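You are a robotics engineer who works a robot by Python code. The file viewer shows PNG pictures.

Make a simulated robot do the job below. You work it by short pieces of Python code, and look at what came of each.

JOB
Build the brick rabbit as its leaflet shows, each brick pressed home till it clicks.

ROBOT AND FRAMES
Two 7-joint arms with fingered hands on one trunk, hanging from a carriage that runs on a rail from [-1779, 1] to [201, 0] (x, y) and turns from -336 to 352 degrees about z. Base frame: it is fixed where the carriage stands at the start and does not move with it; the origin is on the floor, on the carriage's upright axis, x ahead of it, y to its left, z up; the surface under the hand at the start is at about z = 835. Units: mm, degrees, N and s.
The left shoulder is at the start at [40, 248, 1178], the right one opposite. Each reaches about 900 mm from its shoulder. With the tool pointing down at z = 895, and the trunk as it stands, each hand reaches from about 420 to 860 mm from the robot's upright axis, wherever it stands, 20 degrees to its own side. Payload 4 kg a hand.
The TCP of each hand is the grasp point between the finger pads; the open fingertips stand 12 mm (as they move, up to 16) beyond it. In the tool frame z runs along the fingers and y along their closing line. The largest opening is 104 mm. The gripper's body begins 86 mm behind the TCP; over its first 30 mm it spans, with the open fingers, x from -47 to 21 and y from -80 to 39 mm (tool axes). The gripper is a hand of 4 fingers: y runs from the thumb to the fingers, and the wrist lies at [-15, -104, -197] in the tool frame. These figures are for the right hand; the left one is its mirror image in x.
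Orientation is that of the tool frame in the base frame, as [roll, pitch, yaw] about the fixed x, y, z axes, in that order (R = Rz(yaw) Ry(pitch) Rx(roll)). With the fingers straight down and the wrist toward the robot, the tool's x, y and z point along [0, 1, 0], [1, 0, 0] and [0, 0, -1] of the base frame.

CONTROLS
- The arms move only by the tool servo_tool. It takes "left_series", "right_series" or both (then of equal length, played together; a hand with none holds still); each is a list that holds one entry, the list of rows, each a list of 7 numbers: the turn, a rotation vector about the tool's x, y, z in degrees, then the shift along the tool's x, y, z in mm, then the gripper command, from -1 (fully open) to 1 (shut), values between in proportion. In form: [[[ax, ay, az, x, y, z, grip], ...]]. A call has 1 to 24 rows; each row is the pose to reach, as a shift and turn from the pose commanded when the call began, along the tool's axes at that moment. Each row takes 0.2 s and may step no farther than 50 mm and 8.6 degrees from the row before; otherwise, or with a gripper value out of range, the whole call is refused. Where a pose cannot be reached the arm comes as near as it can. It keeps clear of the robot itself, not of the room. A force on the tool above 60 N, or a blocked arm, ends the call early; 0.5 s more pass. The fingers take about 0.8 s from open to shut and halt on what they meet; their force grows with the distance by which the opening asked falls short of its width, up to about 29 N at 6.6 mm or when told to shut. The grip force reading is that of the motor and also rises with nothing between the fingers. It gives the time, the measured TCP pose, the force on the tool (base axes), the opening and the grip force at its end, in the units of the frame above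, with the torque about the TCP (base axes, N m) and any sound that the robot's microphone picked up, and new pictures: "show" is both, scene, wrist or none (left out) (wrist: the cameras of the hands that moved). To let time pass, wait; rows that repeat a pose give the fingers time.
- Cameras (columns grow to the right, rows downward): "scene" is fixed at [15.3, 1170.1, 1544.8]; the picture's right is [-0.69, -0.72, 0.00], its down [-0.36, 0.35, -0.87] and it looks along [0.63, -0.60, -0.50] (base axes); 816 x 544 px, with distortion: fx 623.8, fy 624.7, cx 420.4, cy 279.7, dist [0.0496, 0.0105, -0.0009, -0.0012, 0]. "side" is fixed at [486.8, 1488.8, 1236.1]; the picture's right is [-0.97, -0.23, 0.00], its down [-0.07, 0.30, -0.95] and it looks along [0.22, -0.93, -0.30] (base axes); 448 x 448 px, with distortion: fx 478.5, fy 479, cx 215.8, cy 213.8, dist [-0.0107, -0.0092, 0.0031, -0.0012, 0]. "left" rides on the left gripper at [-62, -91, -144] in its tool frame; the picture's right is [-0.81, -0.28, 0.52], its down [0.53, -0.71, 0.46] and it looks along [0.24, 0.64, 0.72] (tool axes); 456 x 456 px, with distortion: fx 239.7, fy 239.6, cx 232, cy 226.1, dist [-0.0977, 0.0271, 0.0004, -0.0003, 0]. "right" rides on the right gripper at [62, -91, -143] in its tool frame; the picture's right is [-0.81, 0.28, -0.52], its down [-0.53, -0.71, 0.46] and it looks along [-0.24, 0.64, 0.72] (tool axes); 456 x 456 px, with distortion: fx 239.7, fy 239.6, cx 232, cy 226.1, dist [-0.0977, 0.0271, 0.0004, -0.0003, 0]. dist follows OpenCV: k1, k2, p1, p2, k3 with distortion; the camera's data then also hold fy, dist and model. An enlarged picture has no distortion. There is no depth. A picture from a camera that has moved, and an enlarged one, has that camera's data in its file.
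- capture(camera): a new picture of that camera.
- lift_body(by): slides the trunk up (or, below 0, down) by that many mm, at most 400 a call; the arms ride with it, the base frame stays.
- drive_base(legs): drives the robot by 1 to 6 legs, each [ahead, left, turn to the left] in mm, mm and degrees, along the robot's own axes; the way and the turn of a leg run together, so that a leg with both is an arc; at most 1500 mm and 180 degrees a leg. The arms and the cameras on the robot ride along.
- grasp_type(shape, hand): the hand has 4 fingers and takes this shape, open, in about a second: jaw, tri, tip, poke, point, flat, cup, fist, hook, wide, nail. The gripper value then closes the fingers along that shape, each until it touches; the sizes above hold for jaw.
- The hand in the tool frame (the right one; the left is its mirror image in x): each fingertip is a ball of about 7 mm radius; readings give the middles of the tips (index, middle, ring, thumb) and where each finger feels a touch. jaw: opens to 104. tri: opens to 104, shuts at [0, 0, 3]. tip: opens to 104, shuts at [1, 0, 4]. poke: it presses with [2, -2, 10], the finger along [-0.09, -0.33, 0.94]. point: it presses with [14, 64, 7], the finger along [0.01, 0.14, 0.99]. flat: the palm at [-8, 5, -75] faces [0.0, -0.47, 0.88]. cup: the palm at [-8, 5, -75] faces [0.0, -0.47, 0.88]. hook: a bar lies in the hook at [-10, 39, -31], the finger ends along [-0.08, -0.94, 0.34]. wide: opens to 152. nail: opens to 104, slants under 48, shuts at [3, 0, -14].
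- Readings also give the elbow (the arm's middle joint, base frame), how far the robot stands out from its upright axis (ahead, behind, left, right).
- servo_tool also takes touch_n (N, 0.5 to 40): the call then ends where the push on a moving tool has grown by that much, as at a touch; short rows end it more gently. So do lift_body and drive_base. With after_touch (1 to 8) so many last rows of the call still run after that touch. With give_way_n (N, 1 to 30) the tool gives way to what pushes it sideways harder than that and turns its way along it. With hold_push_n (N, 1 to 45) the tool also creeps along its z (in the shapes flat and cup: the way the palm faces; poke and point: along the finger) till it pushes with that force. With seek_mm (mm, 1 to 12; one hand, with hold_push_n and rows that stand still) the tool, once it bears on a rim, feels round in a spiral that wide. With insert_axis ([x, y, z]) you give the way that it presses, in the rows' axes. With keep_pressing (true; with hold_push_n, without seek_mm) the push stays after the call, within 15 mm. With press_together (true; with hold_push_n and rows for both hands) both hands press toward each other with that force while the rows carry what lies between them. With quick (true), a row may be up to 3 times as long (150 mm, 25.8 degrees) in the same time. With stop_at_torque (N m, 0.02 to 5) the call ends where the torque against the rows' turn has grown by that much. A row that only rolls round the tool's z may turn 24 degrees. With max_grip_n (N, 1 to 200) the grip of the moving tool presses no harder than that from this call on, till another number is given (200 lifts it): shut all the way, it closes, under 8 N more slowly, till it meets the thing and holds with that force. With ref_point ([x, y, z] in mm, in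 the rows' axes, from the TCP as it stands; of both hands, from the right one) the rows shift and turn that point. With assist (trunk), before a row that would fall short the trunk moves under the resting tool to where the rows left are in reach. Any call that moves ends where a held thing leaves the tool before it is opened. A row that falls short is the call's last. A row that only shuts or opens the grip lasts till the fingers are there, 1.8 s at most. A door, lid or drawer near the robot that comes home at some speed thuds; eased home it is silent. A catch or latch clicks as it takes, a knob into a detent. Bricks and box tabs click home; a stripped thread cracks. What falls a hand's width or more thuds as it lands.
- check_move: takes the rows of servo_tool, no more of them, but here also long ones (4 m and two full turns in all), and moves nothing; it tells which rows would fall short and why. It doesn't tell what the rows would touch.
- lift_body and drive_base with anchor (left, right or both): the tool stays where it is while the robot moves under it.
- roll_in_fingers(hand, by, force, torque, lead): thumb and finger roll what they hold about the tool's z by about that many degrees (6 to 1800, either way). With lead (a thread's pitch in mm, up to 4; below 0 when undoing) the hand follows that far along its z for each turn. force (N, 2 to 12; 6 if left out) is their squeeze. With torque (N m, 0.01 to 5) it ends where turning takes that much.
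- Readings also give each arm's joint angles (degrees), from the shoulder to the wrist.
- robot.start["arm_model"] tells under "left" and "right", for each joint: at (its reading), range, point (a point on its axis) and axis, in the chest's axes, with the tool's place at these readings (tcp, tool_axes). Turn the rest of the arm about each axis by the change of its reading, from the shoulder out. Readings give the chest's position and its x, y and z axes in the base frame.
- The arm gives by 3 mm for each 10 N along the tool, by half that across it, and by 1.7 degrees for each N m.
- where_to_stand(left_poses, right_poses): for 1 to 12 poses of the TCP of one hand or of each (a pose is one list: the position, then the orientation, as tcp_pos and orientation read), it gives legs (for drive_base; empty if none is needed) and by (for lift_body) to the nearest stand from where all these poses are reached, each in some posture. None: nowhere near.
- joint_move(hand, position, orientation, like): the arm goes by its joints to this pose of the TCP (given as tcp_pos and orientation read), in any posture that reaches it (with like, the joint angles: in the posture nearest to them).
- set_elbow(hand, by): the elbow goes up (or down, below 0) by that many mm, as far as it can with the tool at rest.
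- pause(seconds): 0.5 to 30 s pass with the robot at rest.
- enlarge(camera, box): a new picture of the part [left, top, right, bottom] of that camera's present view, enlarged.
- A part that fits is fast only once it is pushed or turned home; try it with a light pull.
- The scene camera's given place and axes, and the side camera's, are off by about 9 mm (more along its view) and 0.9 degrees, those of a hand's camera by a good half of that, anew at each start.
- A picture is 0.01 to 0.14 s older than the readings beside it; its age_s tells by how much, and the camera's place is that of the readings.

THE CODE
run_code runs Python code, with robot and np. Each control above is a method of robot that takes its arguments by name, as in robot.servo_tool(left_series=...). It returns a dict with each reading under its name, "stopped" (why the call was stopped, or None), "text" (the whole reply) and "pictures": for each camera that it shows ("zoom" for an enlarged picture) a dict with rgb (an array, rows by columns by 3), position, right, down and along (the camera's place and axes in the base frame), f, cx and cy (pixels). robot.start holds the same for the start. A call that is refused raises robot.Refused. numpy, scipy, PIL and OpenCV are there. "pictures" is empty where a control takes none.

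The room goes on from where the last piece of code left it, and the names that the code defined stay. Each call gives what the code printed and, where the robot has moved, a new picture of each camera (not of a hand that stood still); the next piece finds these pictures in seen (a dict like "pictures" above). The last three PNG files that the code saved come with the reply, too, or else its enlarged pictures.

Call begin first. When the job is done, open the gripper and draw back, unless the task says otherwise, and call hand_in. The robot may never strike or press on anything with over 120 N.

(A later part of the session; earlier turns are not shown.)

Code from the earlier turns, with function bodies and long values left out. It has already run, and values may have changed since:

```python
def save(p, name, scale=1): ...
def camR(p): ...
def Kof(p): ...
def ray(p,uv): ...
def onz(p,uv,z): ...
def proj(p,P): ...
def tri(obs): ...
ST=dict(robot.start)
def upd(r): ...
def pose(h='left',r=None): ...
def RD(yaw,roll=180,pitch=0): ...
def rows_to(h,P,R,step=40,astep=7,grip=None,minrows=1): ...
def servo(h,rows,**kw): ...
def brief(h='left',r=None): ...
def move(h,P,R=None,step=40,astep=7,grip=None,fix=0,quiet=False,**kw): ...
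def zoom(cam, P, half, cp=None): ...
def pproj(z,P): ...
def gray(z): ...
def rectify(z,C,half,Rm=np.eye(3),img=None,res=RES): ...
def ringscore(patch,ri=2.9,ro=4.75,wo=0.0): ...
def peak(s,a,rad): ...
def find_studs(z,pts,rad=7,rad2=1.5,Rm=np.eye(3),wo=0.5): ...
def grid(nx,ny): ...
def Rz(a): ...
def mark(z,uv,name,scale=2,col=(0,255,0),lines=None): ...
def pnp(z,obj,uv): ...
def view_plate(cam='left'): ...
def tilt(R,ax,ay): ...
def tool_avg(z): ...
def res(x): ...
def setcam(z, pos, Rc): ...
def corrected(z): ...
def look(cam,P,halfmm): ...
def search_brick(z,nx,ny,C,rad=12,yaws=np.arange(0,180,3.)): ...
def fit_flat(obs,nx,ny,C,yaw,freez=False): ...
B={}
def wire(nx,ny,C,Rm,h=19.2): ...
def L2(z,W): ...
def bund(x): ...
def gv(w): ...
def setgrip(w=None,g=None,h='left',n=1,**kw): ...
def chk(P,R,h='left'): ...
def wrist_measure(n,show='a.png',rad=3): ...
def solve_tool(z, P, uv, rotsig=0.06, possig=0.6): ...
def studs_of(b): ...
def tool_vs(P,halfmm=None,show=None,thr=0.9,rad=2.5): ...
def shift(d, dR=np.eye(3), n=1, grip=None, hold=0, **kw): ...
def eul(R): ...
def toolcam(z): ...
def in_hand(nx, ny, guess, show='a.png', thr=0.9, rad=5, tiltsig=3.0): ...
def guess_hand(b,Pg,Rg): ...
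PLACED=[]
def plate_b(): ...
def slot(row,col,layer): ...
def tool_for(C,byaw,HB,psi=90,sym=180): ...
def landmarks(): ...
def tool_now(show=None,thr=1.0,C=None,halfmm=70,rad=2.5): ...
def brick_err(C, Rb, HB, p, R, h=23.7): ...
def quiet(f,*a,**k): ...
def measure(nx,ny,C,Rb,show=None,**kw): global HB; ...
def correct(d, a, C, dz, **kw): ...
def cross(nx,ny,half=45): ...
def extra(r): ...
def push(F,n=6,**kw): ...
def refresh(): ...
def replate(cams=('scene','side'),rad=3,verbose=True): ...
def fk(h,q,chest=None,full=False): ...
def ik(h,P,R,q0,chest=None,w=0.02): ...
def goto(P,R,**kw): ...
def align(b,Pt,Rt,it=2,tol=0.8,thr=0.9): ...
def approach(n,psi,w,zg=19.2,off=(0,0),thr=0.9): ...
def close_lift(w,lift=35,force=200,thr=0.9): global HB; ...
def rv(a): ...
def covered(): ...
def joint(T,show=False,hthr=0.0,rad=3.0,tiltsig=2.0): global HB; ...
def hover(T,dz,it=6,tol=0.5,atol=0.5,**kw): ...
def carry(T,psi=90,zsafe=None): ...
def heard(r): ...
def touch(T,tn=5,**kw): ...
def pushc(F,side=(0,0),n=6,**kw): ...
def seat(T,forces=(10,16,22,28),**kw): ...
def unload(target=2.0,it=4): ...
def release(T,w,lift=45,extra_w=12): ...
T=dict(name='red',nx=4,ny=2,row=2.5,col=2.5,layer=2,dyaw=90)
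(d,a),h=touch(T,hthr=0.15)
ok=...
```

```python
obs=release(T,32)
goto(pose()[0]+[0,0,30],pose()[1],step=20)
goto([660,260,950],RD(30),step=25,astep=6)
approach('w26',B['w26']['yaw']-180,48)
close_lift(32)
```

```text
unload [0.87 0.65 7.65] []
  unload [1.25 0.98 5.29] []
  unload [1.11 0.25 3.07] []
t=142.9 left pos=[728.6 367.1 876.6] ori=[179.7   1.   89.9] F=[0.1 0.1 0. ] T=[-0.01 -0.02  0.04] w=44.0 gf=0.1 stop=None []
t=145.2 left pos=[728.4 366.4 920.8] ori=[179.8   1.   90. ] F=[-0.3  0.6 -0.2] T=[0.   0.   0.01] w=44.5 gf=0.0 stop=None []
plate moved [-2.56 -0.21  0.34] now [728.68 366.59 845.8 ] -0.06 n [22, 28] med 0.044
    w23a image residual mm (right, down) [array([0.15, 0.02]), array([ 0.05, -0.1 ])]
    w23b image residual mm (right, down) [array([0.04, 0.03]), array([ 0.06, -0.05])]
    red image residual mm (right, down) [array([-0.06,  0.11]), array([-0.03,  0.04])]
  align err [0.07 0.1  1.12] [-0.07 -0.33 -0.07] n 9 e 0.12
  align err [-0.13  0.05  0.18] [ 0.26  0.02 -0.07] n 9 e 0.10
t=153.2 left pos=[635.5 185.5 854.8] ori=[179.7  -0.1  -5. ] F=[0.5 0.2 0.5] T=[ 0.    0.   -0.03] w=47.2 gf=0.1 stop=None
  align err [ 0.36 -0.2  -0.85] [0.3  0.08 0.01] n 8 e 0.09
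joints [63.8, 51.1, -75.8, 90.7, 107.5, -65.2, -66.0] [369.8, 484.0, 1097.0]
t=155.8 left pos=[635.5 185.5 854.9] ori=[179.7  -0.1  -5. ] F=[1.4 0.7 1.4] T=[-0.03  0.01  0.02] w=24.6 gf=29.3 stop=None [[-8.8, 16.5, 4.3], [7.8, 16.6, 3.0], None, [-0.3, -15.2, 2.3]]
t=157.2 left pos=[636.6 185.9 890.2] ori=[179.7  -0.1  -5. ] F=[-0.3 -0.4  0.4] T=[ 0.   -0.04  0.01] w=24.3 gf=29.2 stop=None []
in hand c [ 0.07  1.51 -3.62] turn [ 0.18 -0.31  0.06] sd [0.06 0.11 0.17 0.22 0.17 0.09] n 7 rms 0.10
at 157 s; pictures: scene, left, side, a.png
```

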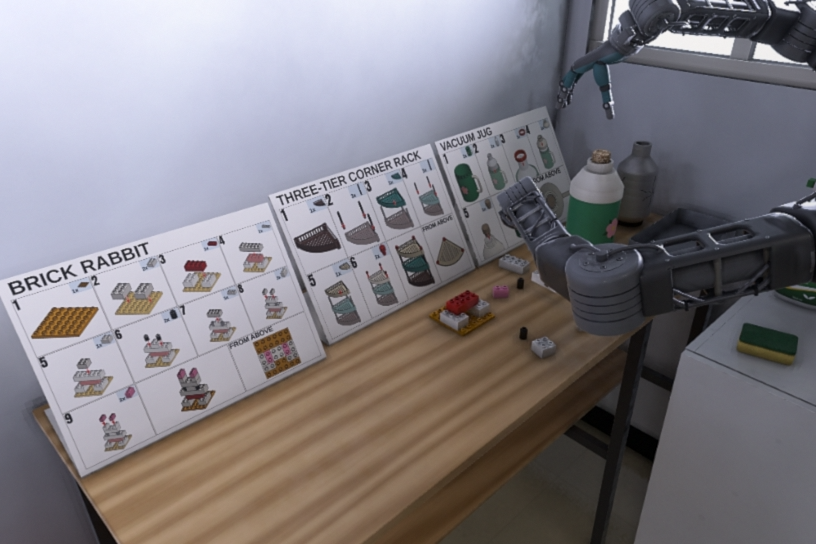

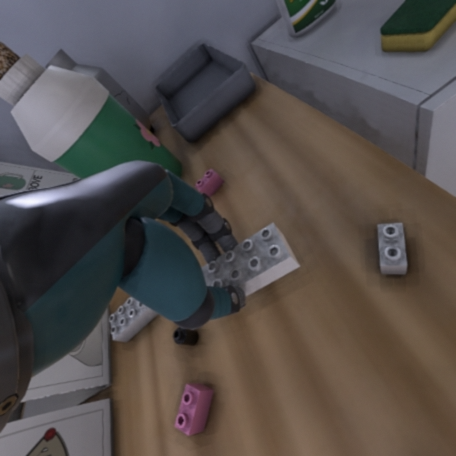

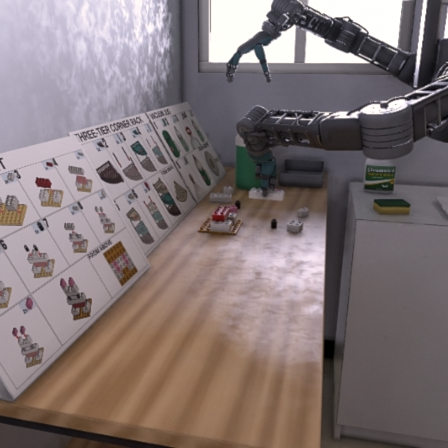

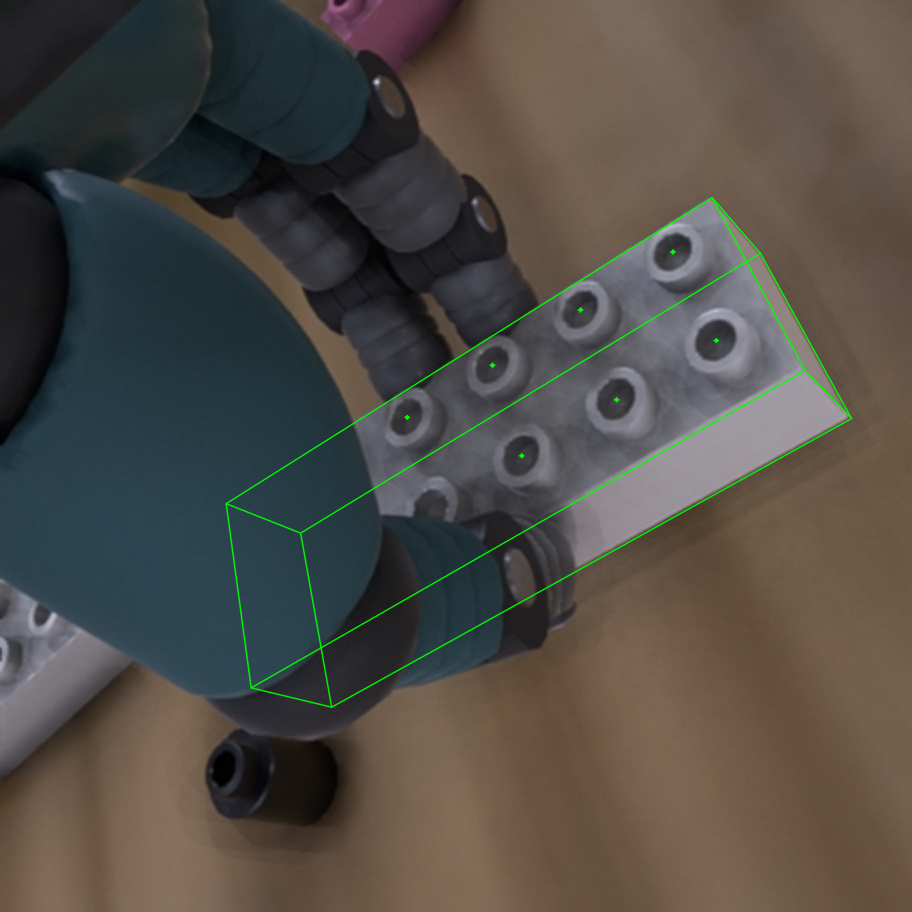

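```python
def unload(target=2.0,it=4):
    for i in range(it):
        F=np.array(ST['left_mean force'] if i else ST['left_wrist_force'])
        if F[2]<target+2.5: break
        r=shift([0,0,max(0,(F[2]-target))*0.36],n=2,hold=2); print('  unload',np.array(ST['left_mean force']),heard(r))
T=dict(name='w26',nx=6,ny=2,row=2.5,col=2.5,layer=3,dyaw=90)
carry(T); d,a=hover(T,7.0,atol=0.4); cross(6,2,65)
```

```text
t=163.3 left pos=[727.8 366.7 914.1] ori=[179.6  -0.5  90.3] F=[ 0.  -0.7 -0.4] T=[ 0.    0.   -0.02] w=24.4 gf=28.4 stop=None [68.9, 67.2, -76.7, 99.1, 57.6, -54.3, 39.8]
  off [ 0.16  0.01 14.46] turn [0.01 0.08 1.04] | hand [-0.28  1.37 -3.79] plate [ 0.07  0.04 -0.01] n [7, 12, 15, 8, 22, 12] F [ 0.  -0.7 -0.4]
  off [0.49 0.55 8.04] turn [-0.4   0.48 -0.04] | hand [-0.27  1.36 -3.8 ] plate [-0.05 -0.02  0.  ] n [7, 12, 15, 8, 20, 11] F [-0.1  0.1 -0.4]
  off [ 0.08 -0.41  7.33] turn [ 0.17 -0.1  -0.06] | hand [-0.27  1.38 -3.78] plate [ 0.01 -0.01  0.01] n [7, 13, 15, 8, 20, 11] F [ 0.6 -1.1  0.3]
at 164 s; pictures: scene, left, side, a.png, b.png
```

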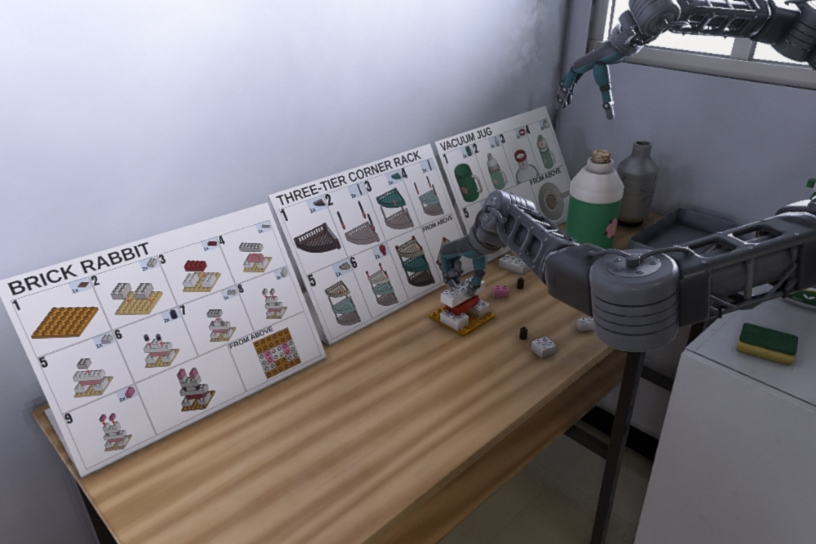

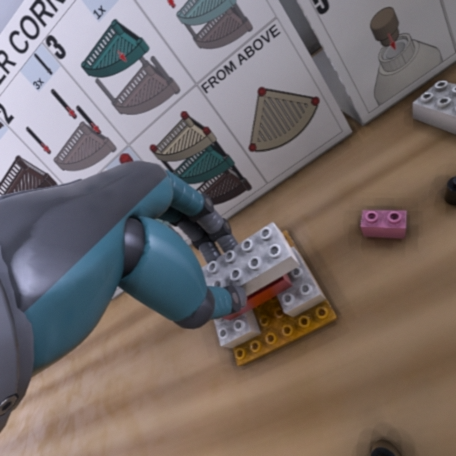

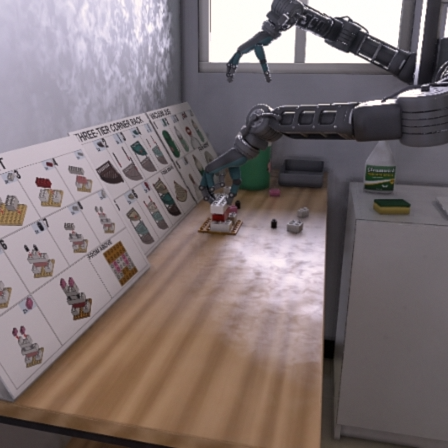

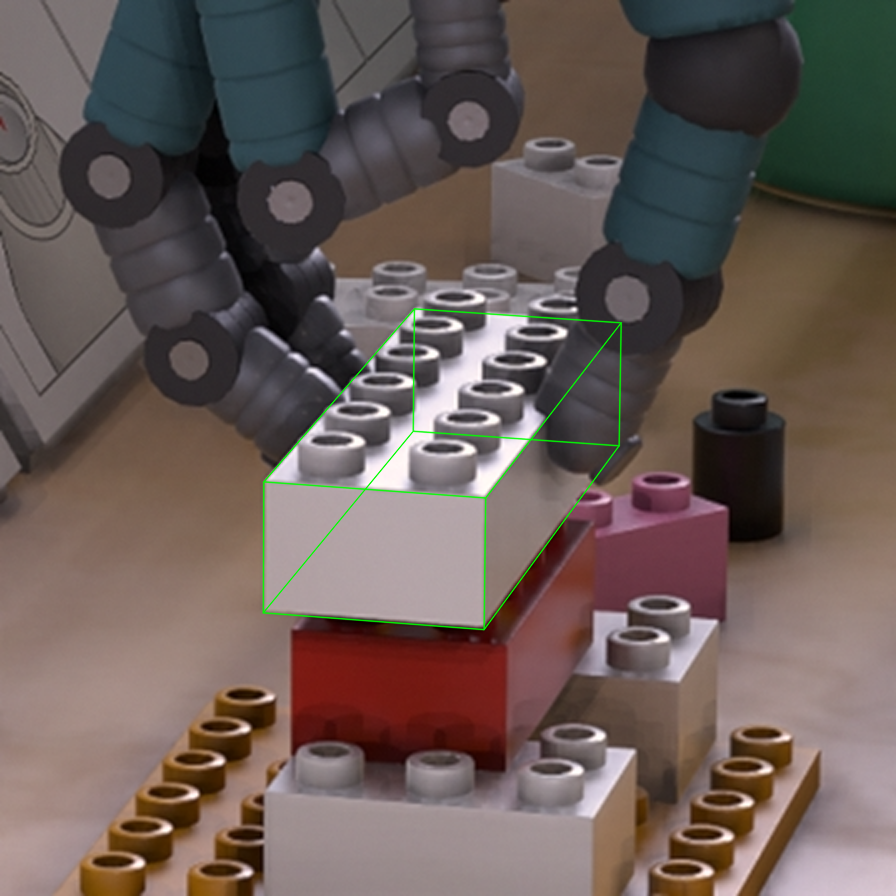

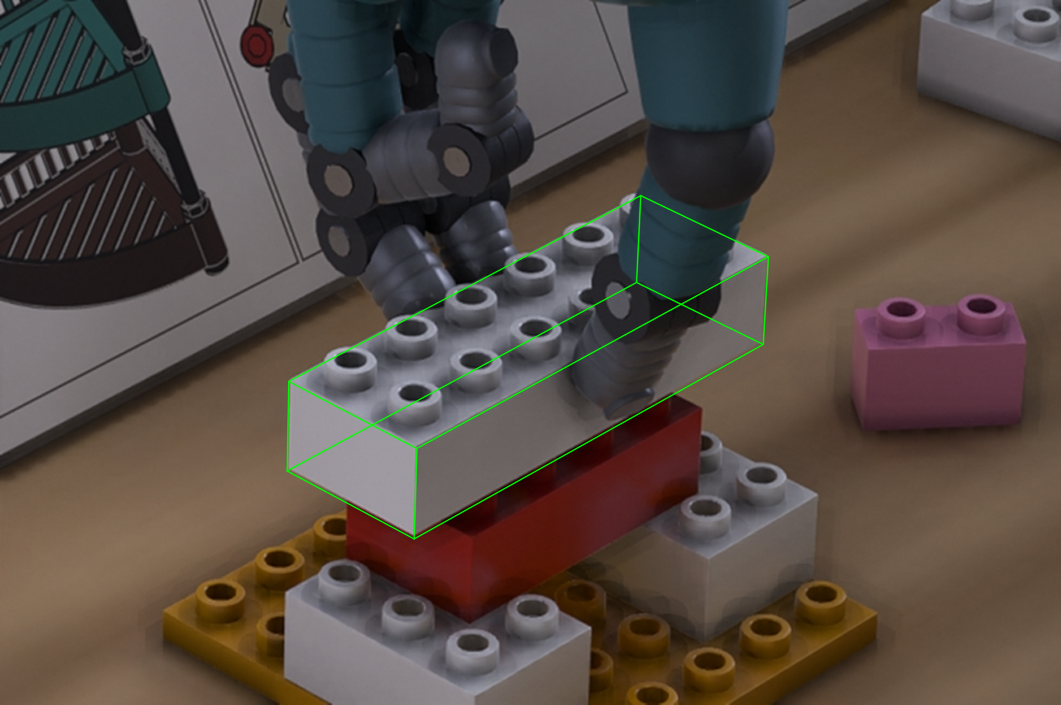

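```python
(d,a),h=touch(T)
ok=h
if not h and np.abs(d[:2]).max()<0.9 and d[2]<4.4: ok=seat(T,forces=(10,17,23,29))
print(ok); cross(6,2,65)
```

```text
t=166.4 left pos=[727.3 367.2 902.9] ori=[179.3  -0.7  89.2] F=[-0.2 -0.1  1.6] T=[0.05 0.   0.  ] w=24.4 gf=29.4 stop=stopped in row 6 (left hand): t []
  off [ 0.09 -0.17  3.4 ] turn [ 0.02 -0.01  0.04] | hand [-0.35  1.25 -3.95] plate [-0.67  0.61 -0.07] n [7, 11, 15, 8, 20, 11] F [-0.2 -0.1  1.6]
t=167.7 left pos=[726.5 368.1 902.5] ori=[179.   -0.6  89.2] F=[-2.2  0.6  9.7] T=[-0.02  0.07 -0.03] w=24.6 gf=29.4 stop=None []
  off [ 0.05 -0.08  3.27] turn [ 0.05 -0.17  0.1 ] | hand [-0.34  1.17 -4.47] plate [0.97 0.01 0.15] n [7, 12, 15, 8, 20, 11] F [-2.2  0.6  9.7]
t=169.1 left pos=[729.1 368.1 901.4] ori=[178.8  -0.5  89. ] F=[-4.7 -1.4 16.2] T=[-0.03  0.13 -0.01] w=24.8 gf=29.2 stop=None []
  off [ 0.09 -0.03  3.02] turn [ 0.05 -0.28  0.1 ] | hand [-0.34  0.66 -5.06] plate [-0.    0.06 -0.01] n [7, 11, 15, 8, 19, 11] F [-4.7 -1.4 16.2]
t=170.5 left pos=[728.1 367.8 897.5] ori=[178.7  -0.4  89. ] F=[-4.8 -0.3 20.2] T=[-0.05  0.08 -0.04] w=25.4 gf=28.6 stop=None ['heard: click']
  off [ 0.12 -0.09  0.19] turn [ 0.06 -0.79  0.08] | hand [-0.36  0.28 -5.58] plate [ 0.12 -0.08  0.01] n [7, 12, 15, 8, 20, 11] F [-4.8 -0.3 20.2]
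True
at 171 s; pictures: scene, left, side, a.png, b.png
```

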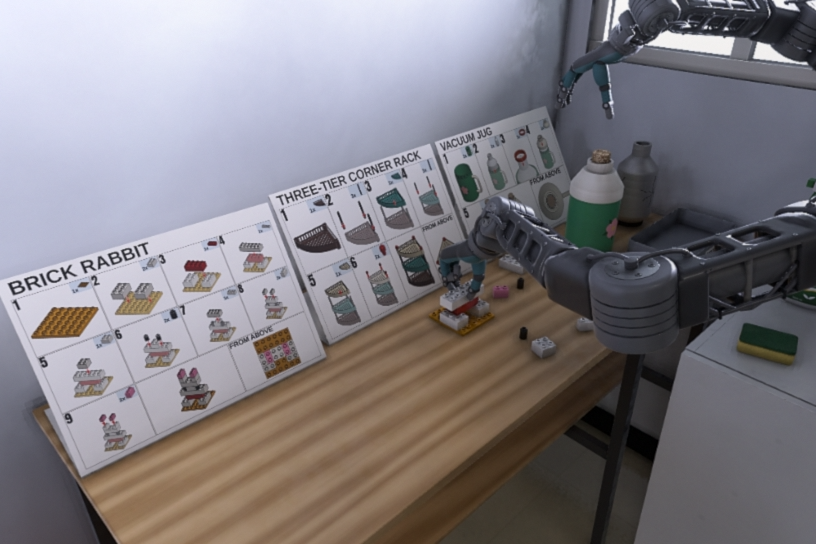

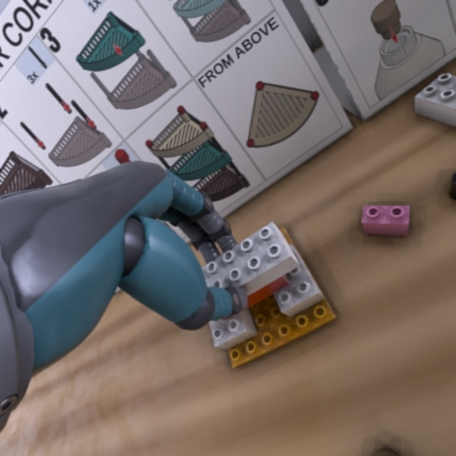

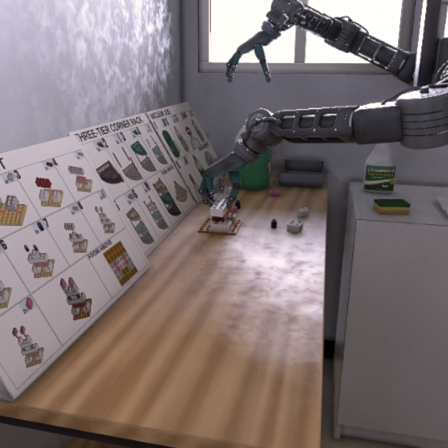

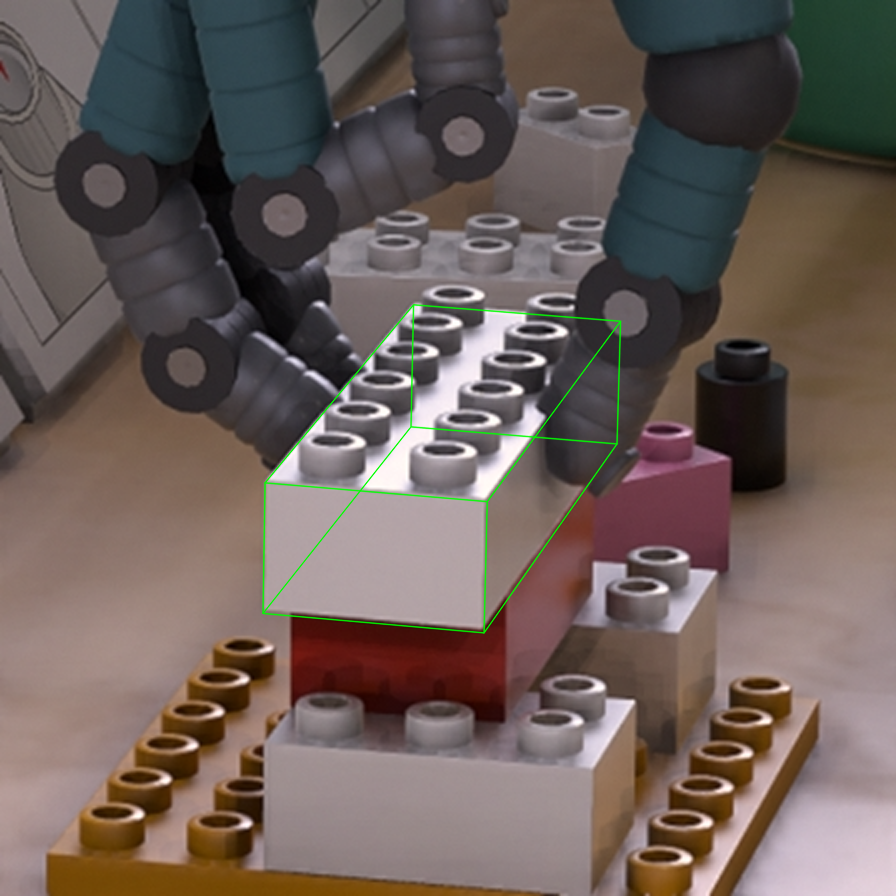

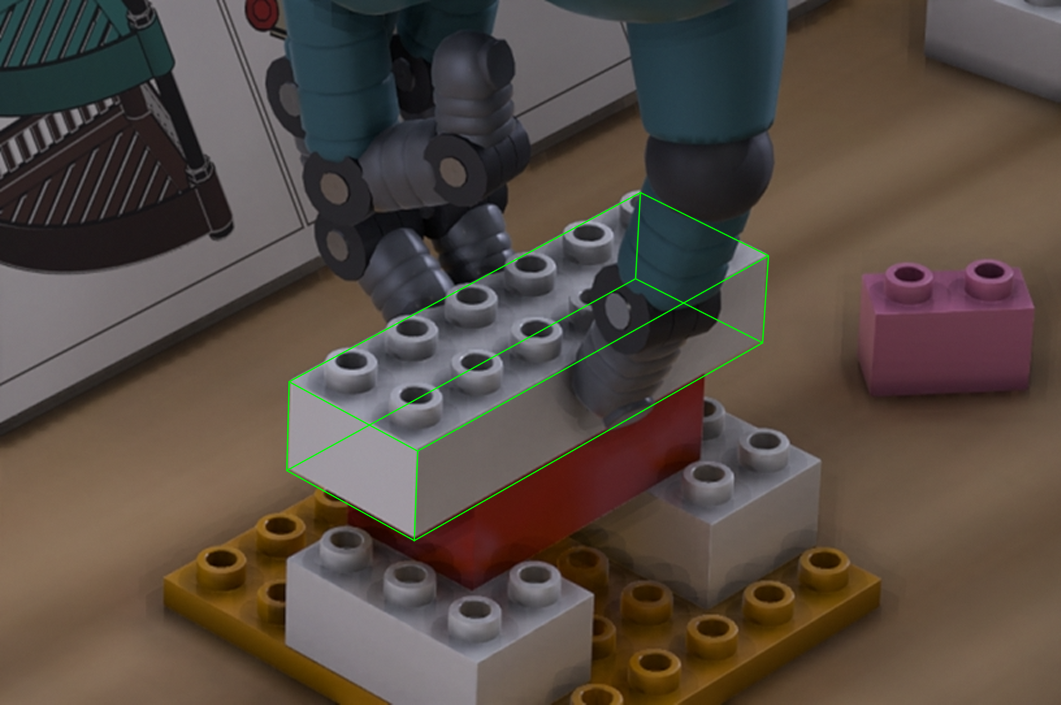

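```python
obs=release(T,32)
for (z,uv,ok),nm,s in zip(obs,('b.png','c.png'),(1.3,2)): mark(z,[],nm,s)
goto(pose()[0]+[0,0,25],pose()[1],step=20)
goto([600,350,960],RD(130),step=25,astep=6)
approach('w22',B['w22']['yaw']+90,48)
close_lift(32)
```

```text
unload [-0.36 -0.27 10.28] []
  unload [ 1.59 -0.3   5.15] []
  unload [ 0.97 -0.42  4.5 ] []
  unload [ 0.49 -0.66  4.44] []
t=176.1 left pos=[727.5 367.5 898.6] ori=[178.9  -0.5  89.2] F=[-0.1  0.6  0. ] T=[0.01 0.01 0.04] w=43.1 gf=0.1 stop=None []
t=178.3 left pos=[726.  366.3 941.1] ori=[178.9  -0.6  89.2] F=[-0.3 -0.4 -0.6] T=[0.02 0.   0.01] w=43.0 gf=0.1 stop=None []
plate moved [-1.29  0.15  0.14] now [727.84 367.35 845.8 ] 0.16 n [25, 32] med 0.082
    w23a image residual mm (right, down) [array([ 0.23, -0.  ]), array([ 0.03, -0.23])]
    w23b image residual mm (right, down) [array([0.06, 0.01]), array([ 0.09, -0.08])]
    w26 image residual mm (right, down) [array([-0.17,  0.16]), array([-0.19,  0.11])]
  align err [-1.9   1.7   0.74] [-0.07 -0.16  0.  ] n 4 e 0.17
  align err [-1.16  0.41  0.77] [-0.06 -0.2  -0.04] n 4 e 0.22
  align err [-0.28 -0.66 -0.11] [-0.05 -0.18 -0.02] n 4 e 0.16
t=186.1 left pos=[542.7 342.7 854.3] ori=[-179.9   -0.3  164.5] F=[ 0.3  0.3 -0.5] T=[ 0.02  0.   -0.02] w=45.5 gf=0.1 stop=None
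  align err [0.89 0.49 0.63] [ 0.   -0.22 -0.03] n 4 e 0.18
joints [56.5, 65.1, -78.9, 124.4, 40.7, -107.6, 131.6] [304.0, 526.3, 1113.5]
t=188.5 left pos=[543.  342.4 854.7] ori=[-180.    -0.3  164.4] F=[0.5 0.6 0.6] T=[ 0.    0.01 -0.01] w=25.5 gf=29.5 stop=None [[-9.4, 16.6, 4.1], [8.8, 17.6, 2.7], None, [-0.8, -13.6, 1.6]]
t=189.9 left pos=[543.6 343.4 889.2] ori=[-179.9   -0.3  164.4] F=[ 0.  -0.2  0.4] T=[0.03 0.   0.01] w=25.0 gf=29.4 stop=None []
in hand c [ 0.04  3.21 -3.07] turn [0.95 1.05 0.19] sd [0.09 0.12 0.18 0.15 0.15 0.08] n 4 rms 0.41
at 190 s; pictures: scene, left, side, b.png, c.png, a.png
```

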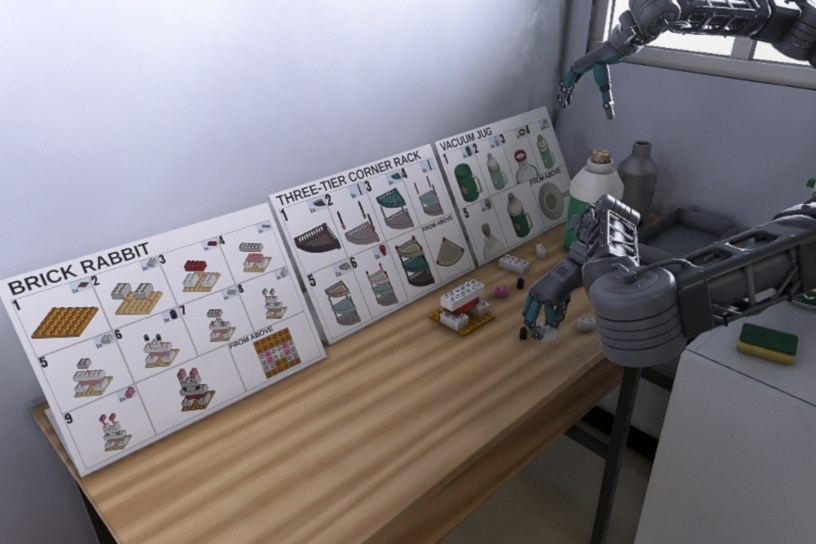

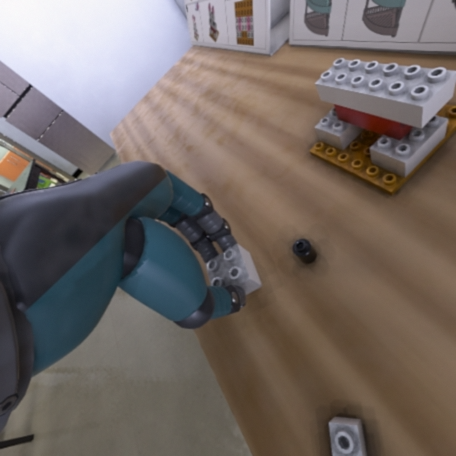

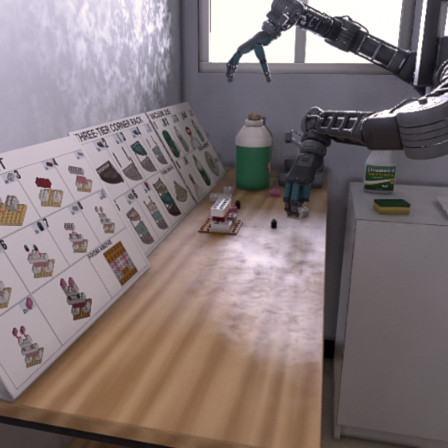

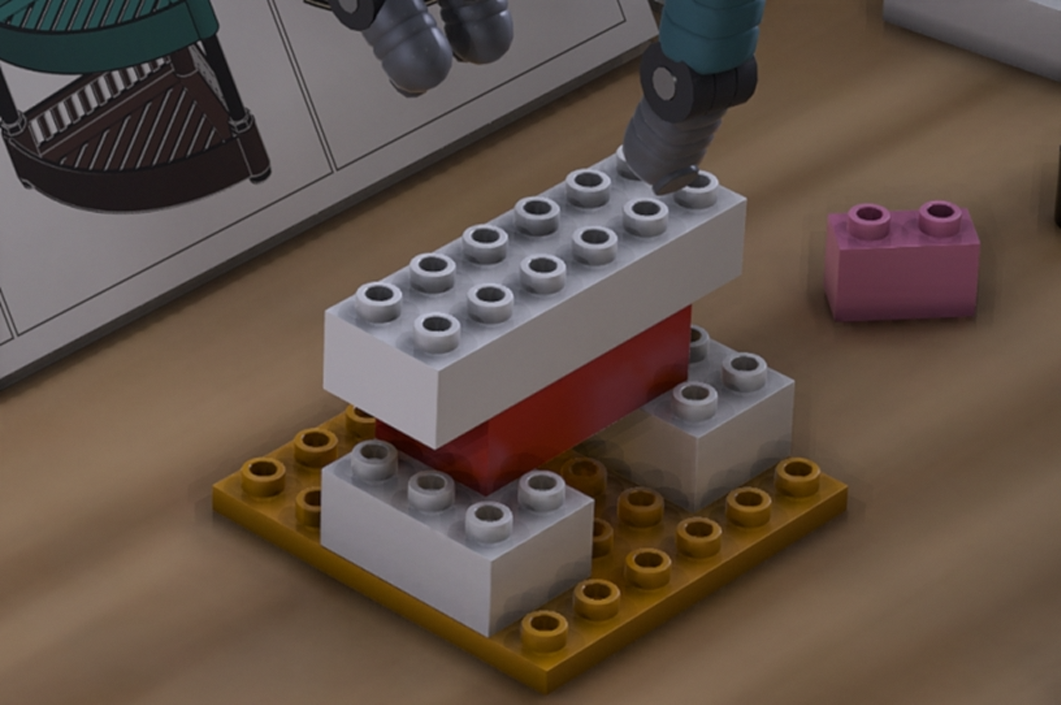

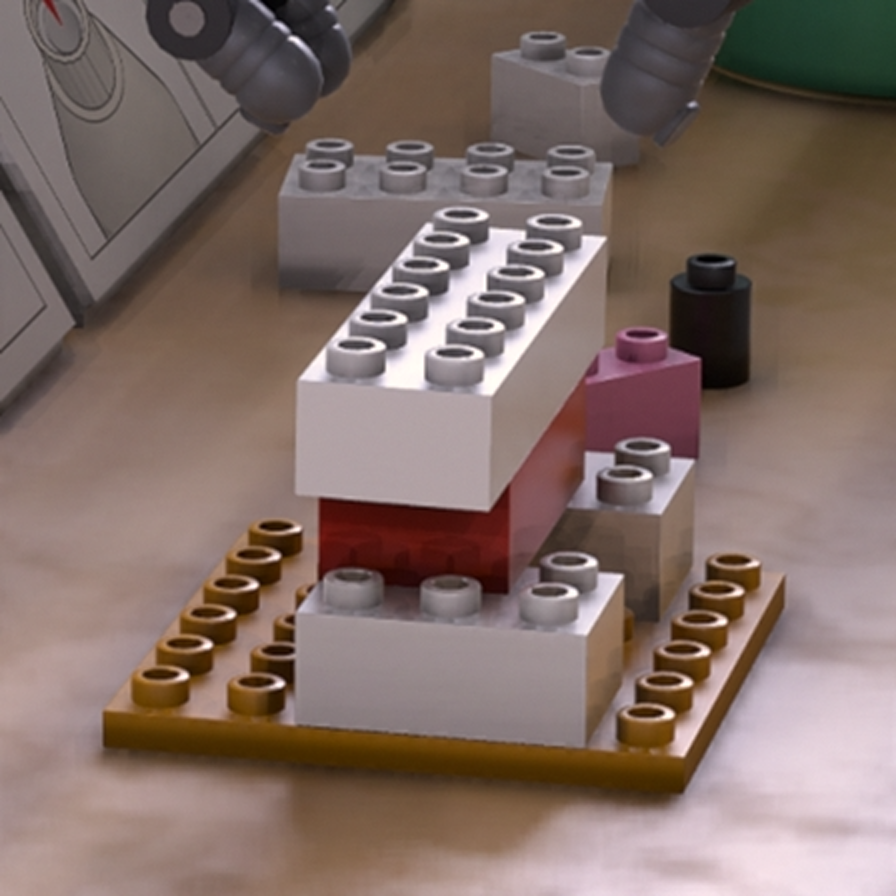

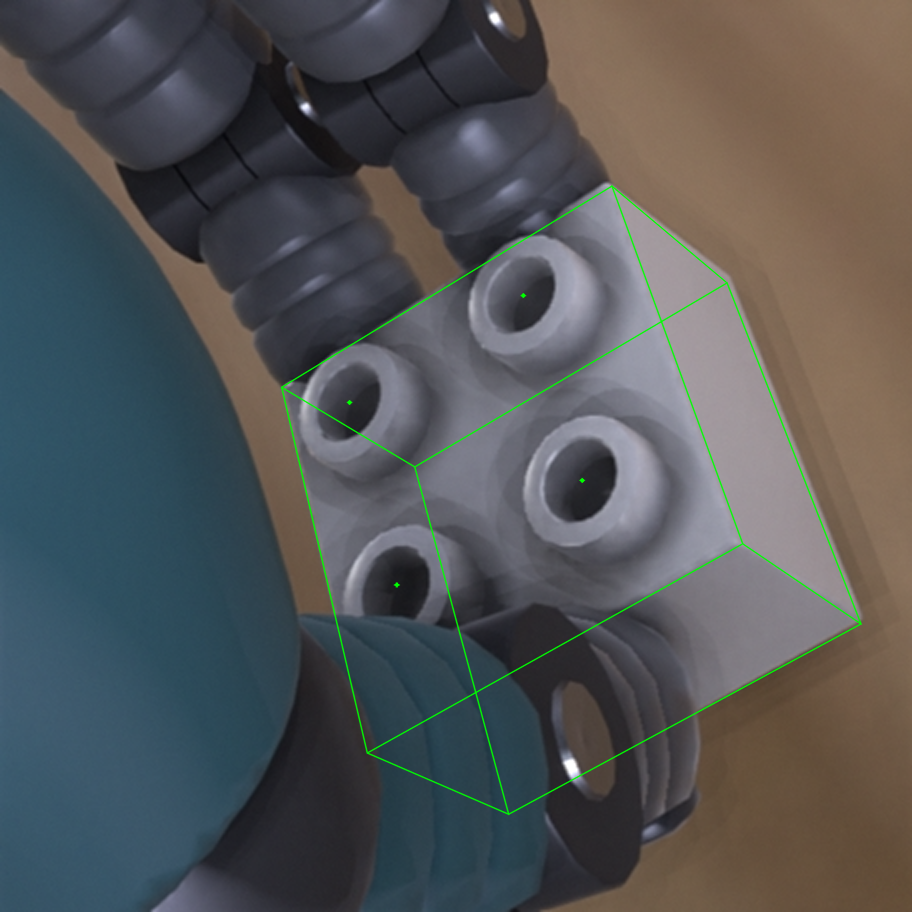

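```python
T=dict(name='w22',nx=2,ny=2,row=2.5,col=2.5,layer=4,dyaw=0,sym=90)
carry(T); d,a=hover(T,7.0,atol=0.5); cross(2,2,45)
```

```text
t=195.6 left pos=[722.1 366.8 933.2] ori=[179.3   0.7  90.1] F=[-0.1  0.3 -0.1] T=[-0.02  0.01  0.02] w=24.5 gf=29.1 stop=None [77.3, 68.9, -85.5, 100.3, 61.0, -52.3, 41.0]
  off [-2.59 -1.59 16.1 ] turn [-0.66  0.52 -0.37] | hand [-1.09  1.81 -4.76] plate [ 0.13 -0.11 -0.  ] n [3, 16, 23, 0, 30, 0] F [-0.1  0.3 -0.1]
  off [ 0.34 -1.45  8.71] turn [-0.28 -0.47  0.01] | hand [-1.15  1.71 -4.89] plate [-0.17  0.28  0.04] n [3, 15, 19, 3, 22, 4] F [ 0.4 -0.2 -0.4]
  off [0.1  1.28 7.38] turn [-0.24  0.38  0.1 ] | hand [-1.12  1.73 -4.87] plate [ 0.18 -0.2  -0.  ] n [3, 15, 19, 3, 22, 4] F [-0.4  0.2  0.3]
  off [-0.59  0.13  6.64] turn [ 0.18 -0.04  0.13] | hand [-1.13  1.71 -4.87] plate [-0.01  0.05  0.  ] n [3, 15, 19, 3, 23, 4] F [ 0.9 -0.3 -0.1]
  off [-0.49  0.11  6.8 ] turn [ 0.14 -0.01  0.13] | hand [-1.13  1.73 -4.86] plate [-0.   -0.01 -0.01] n [3, 15, 20, 3, 23, 4] F [-0.3  0.2 -0.3]
at 198 s; pictures: scene, left, side, a.png, b.png
```

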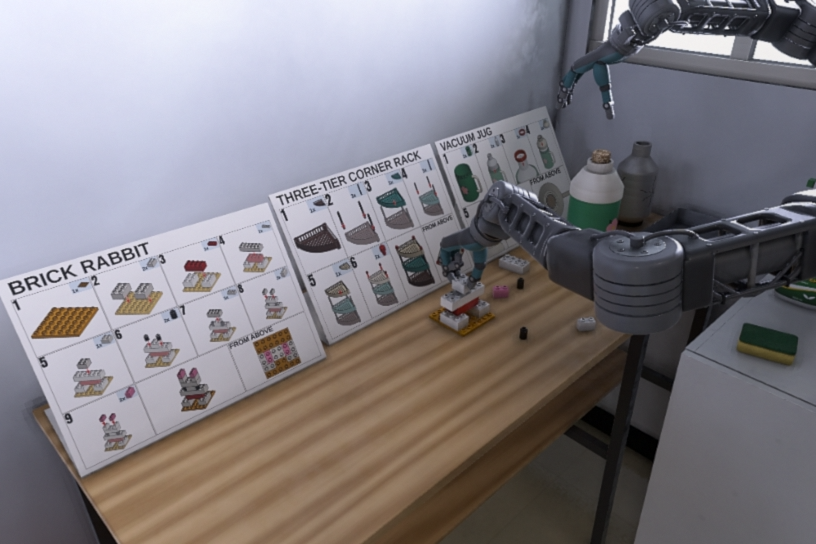

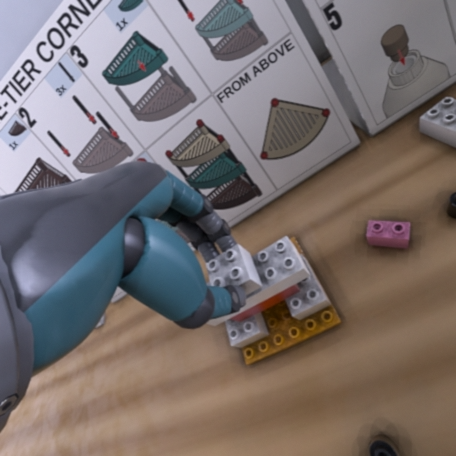

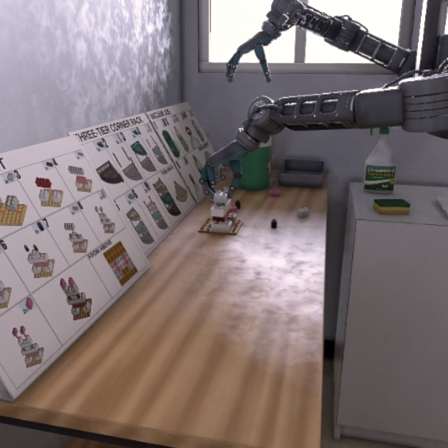

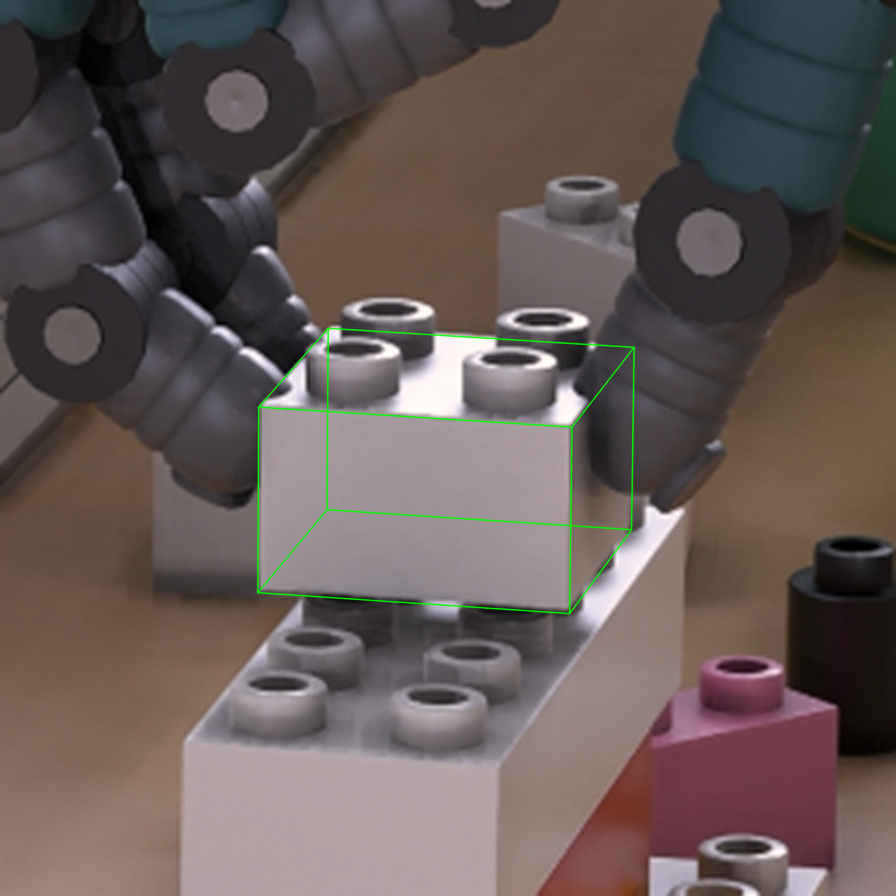

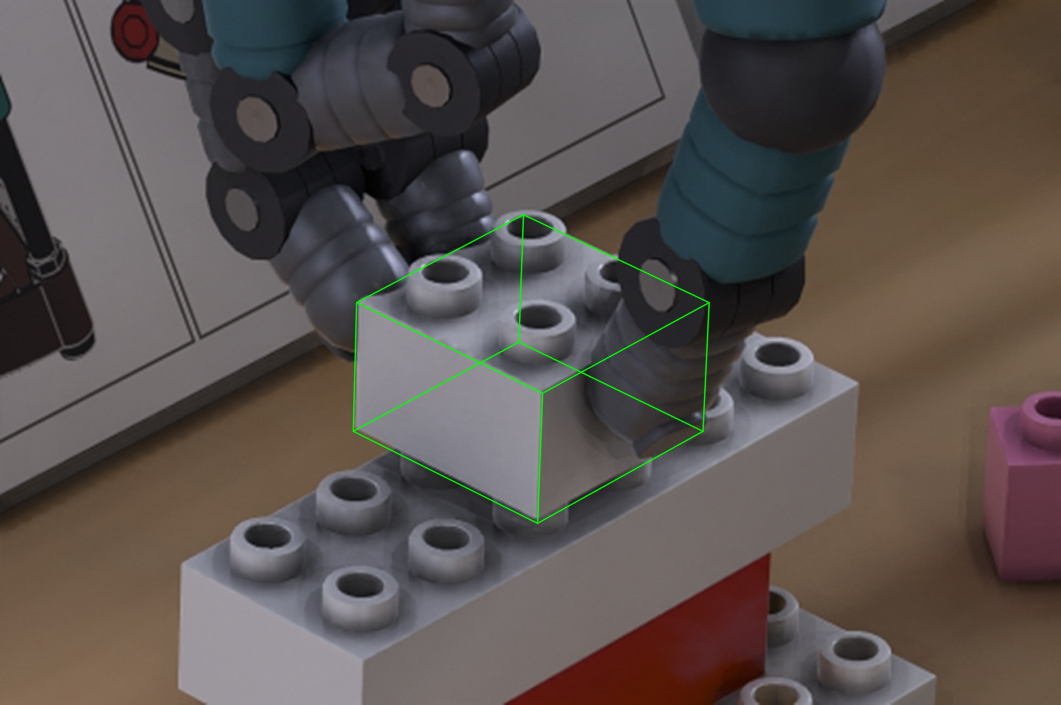

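```python
(d,a),h=touch(T)
ok=h
if not h and np.abs(d[:2]).max()<0.9 and d[2]<4.4: ok=seat(T,forces=(9,16,22,28))
print(ok)
if ok: r=pushc(22,side=(-0.8,0)); joint(T)
cross(2,2,45)
```

```text
t=200.0 left pos=[726.  367.8 921.1] ori=[179.   -0.2  90.5] F=[-0.5 -0.5  1.4] T=[0. 0. 0.] w=24.5 gf=29.1 stop=stopped in row 6 (left hand): the for []
  off [-0.2  -0.08  3.38] turn [ 1.15 -0.54  0.49] | hand [-1.3   1.16 -5.04] plate [0.88 0.76 1.19] n [3, 15, 18, 3, 23, 4] F [-0.5 -0.5  1.4]
t=201.4 left pos=[726.8 369.4 919.7] ori=[178.7  -0.3  90.6] F=[-1.1 -0.5  8.4] T=[ 0.01  0.   -0.01] w=24.5 gf=29.2 stop=None []
  off [-0.17 -0.07  3.13] turn [ 0.39 -0.66  0.28] | hand [-1.13  1.02 -5.54] plate [-0.12  0.35  0.06] n [3, 15, 19, 3, 23, 4] F [-1.1 -0.5  8.4]
t=202.8 left pos=[728.  368.2 916.6] ori=[178.6  -0.2  90.7] F=[-4.  -1.  16.4] T=[-0.04  0.1   0.08] w=24.5 gf=29.1 stop=None ['heard: click']
  off [-0.09 -0.06  0.1 ] turn [ 0.15 -0.38 -0.07] | hand [-0.96  0.67 -6.14] plate [ 0.5  -0.03 -0.14] n [3, 15, 19, 3, 22, 4] F [-4.  -1.  16.4]
True
t=204.2 left pos=[727.5 369.  915.5] ori=[178.5  -0.1  90.8] F=[-4.5 -1.  21.8] T=[-0.05  0.16  0.08] w=24.6 gf=29.2 stop=None []
  off [-0.01 -0.    0.03] turn [ 0.23 -0.01 -0.15] | hand [-1.47  0.64 -6.77] plate [-0.06  0.19 -0.04] n [3, 15, 19, 3, 23, 4] F [-4.5 -1.  21.8]
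at 204 s; pictures: scene, left, side, a.png, b.png
```

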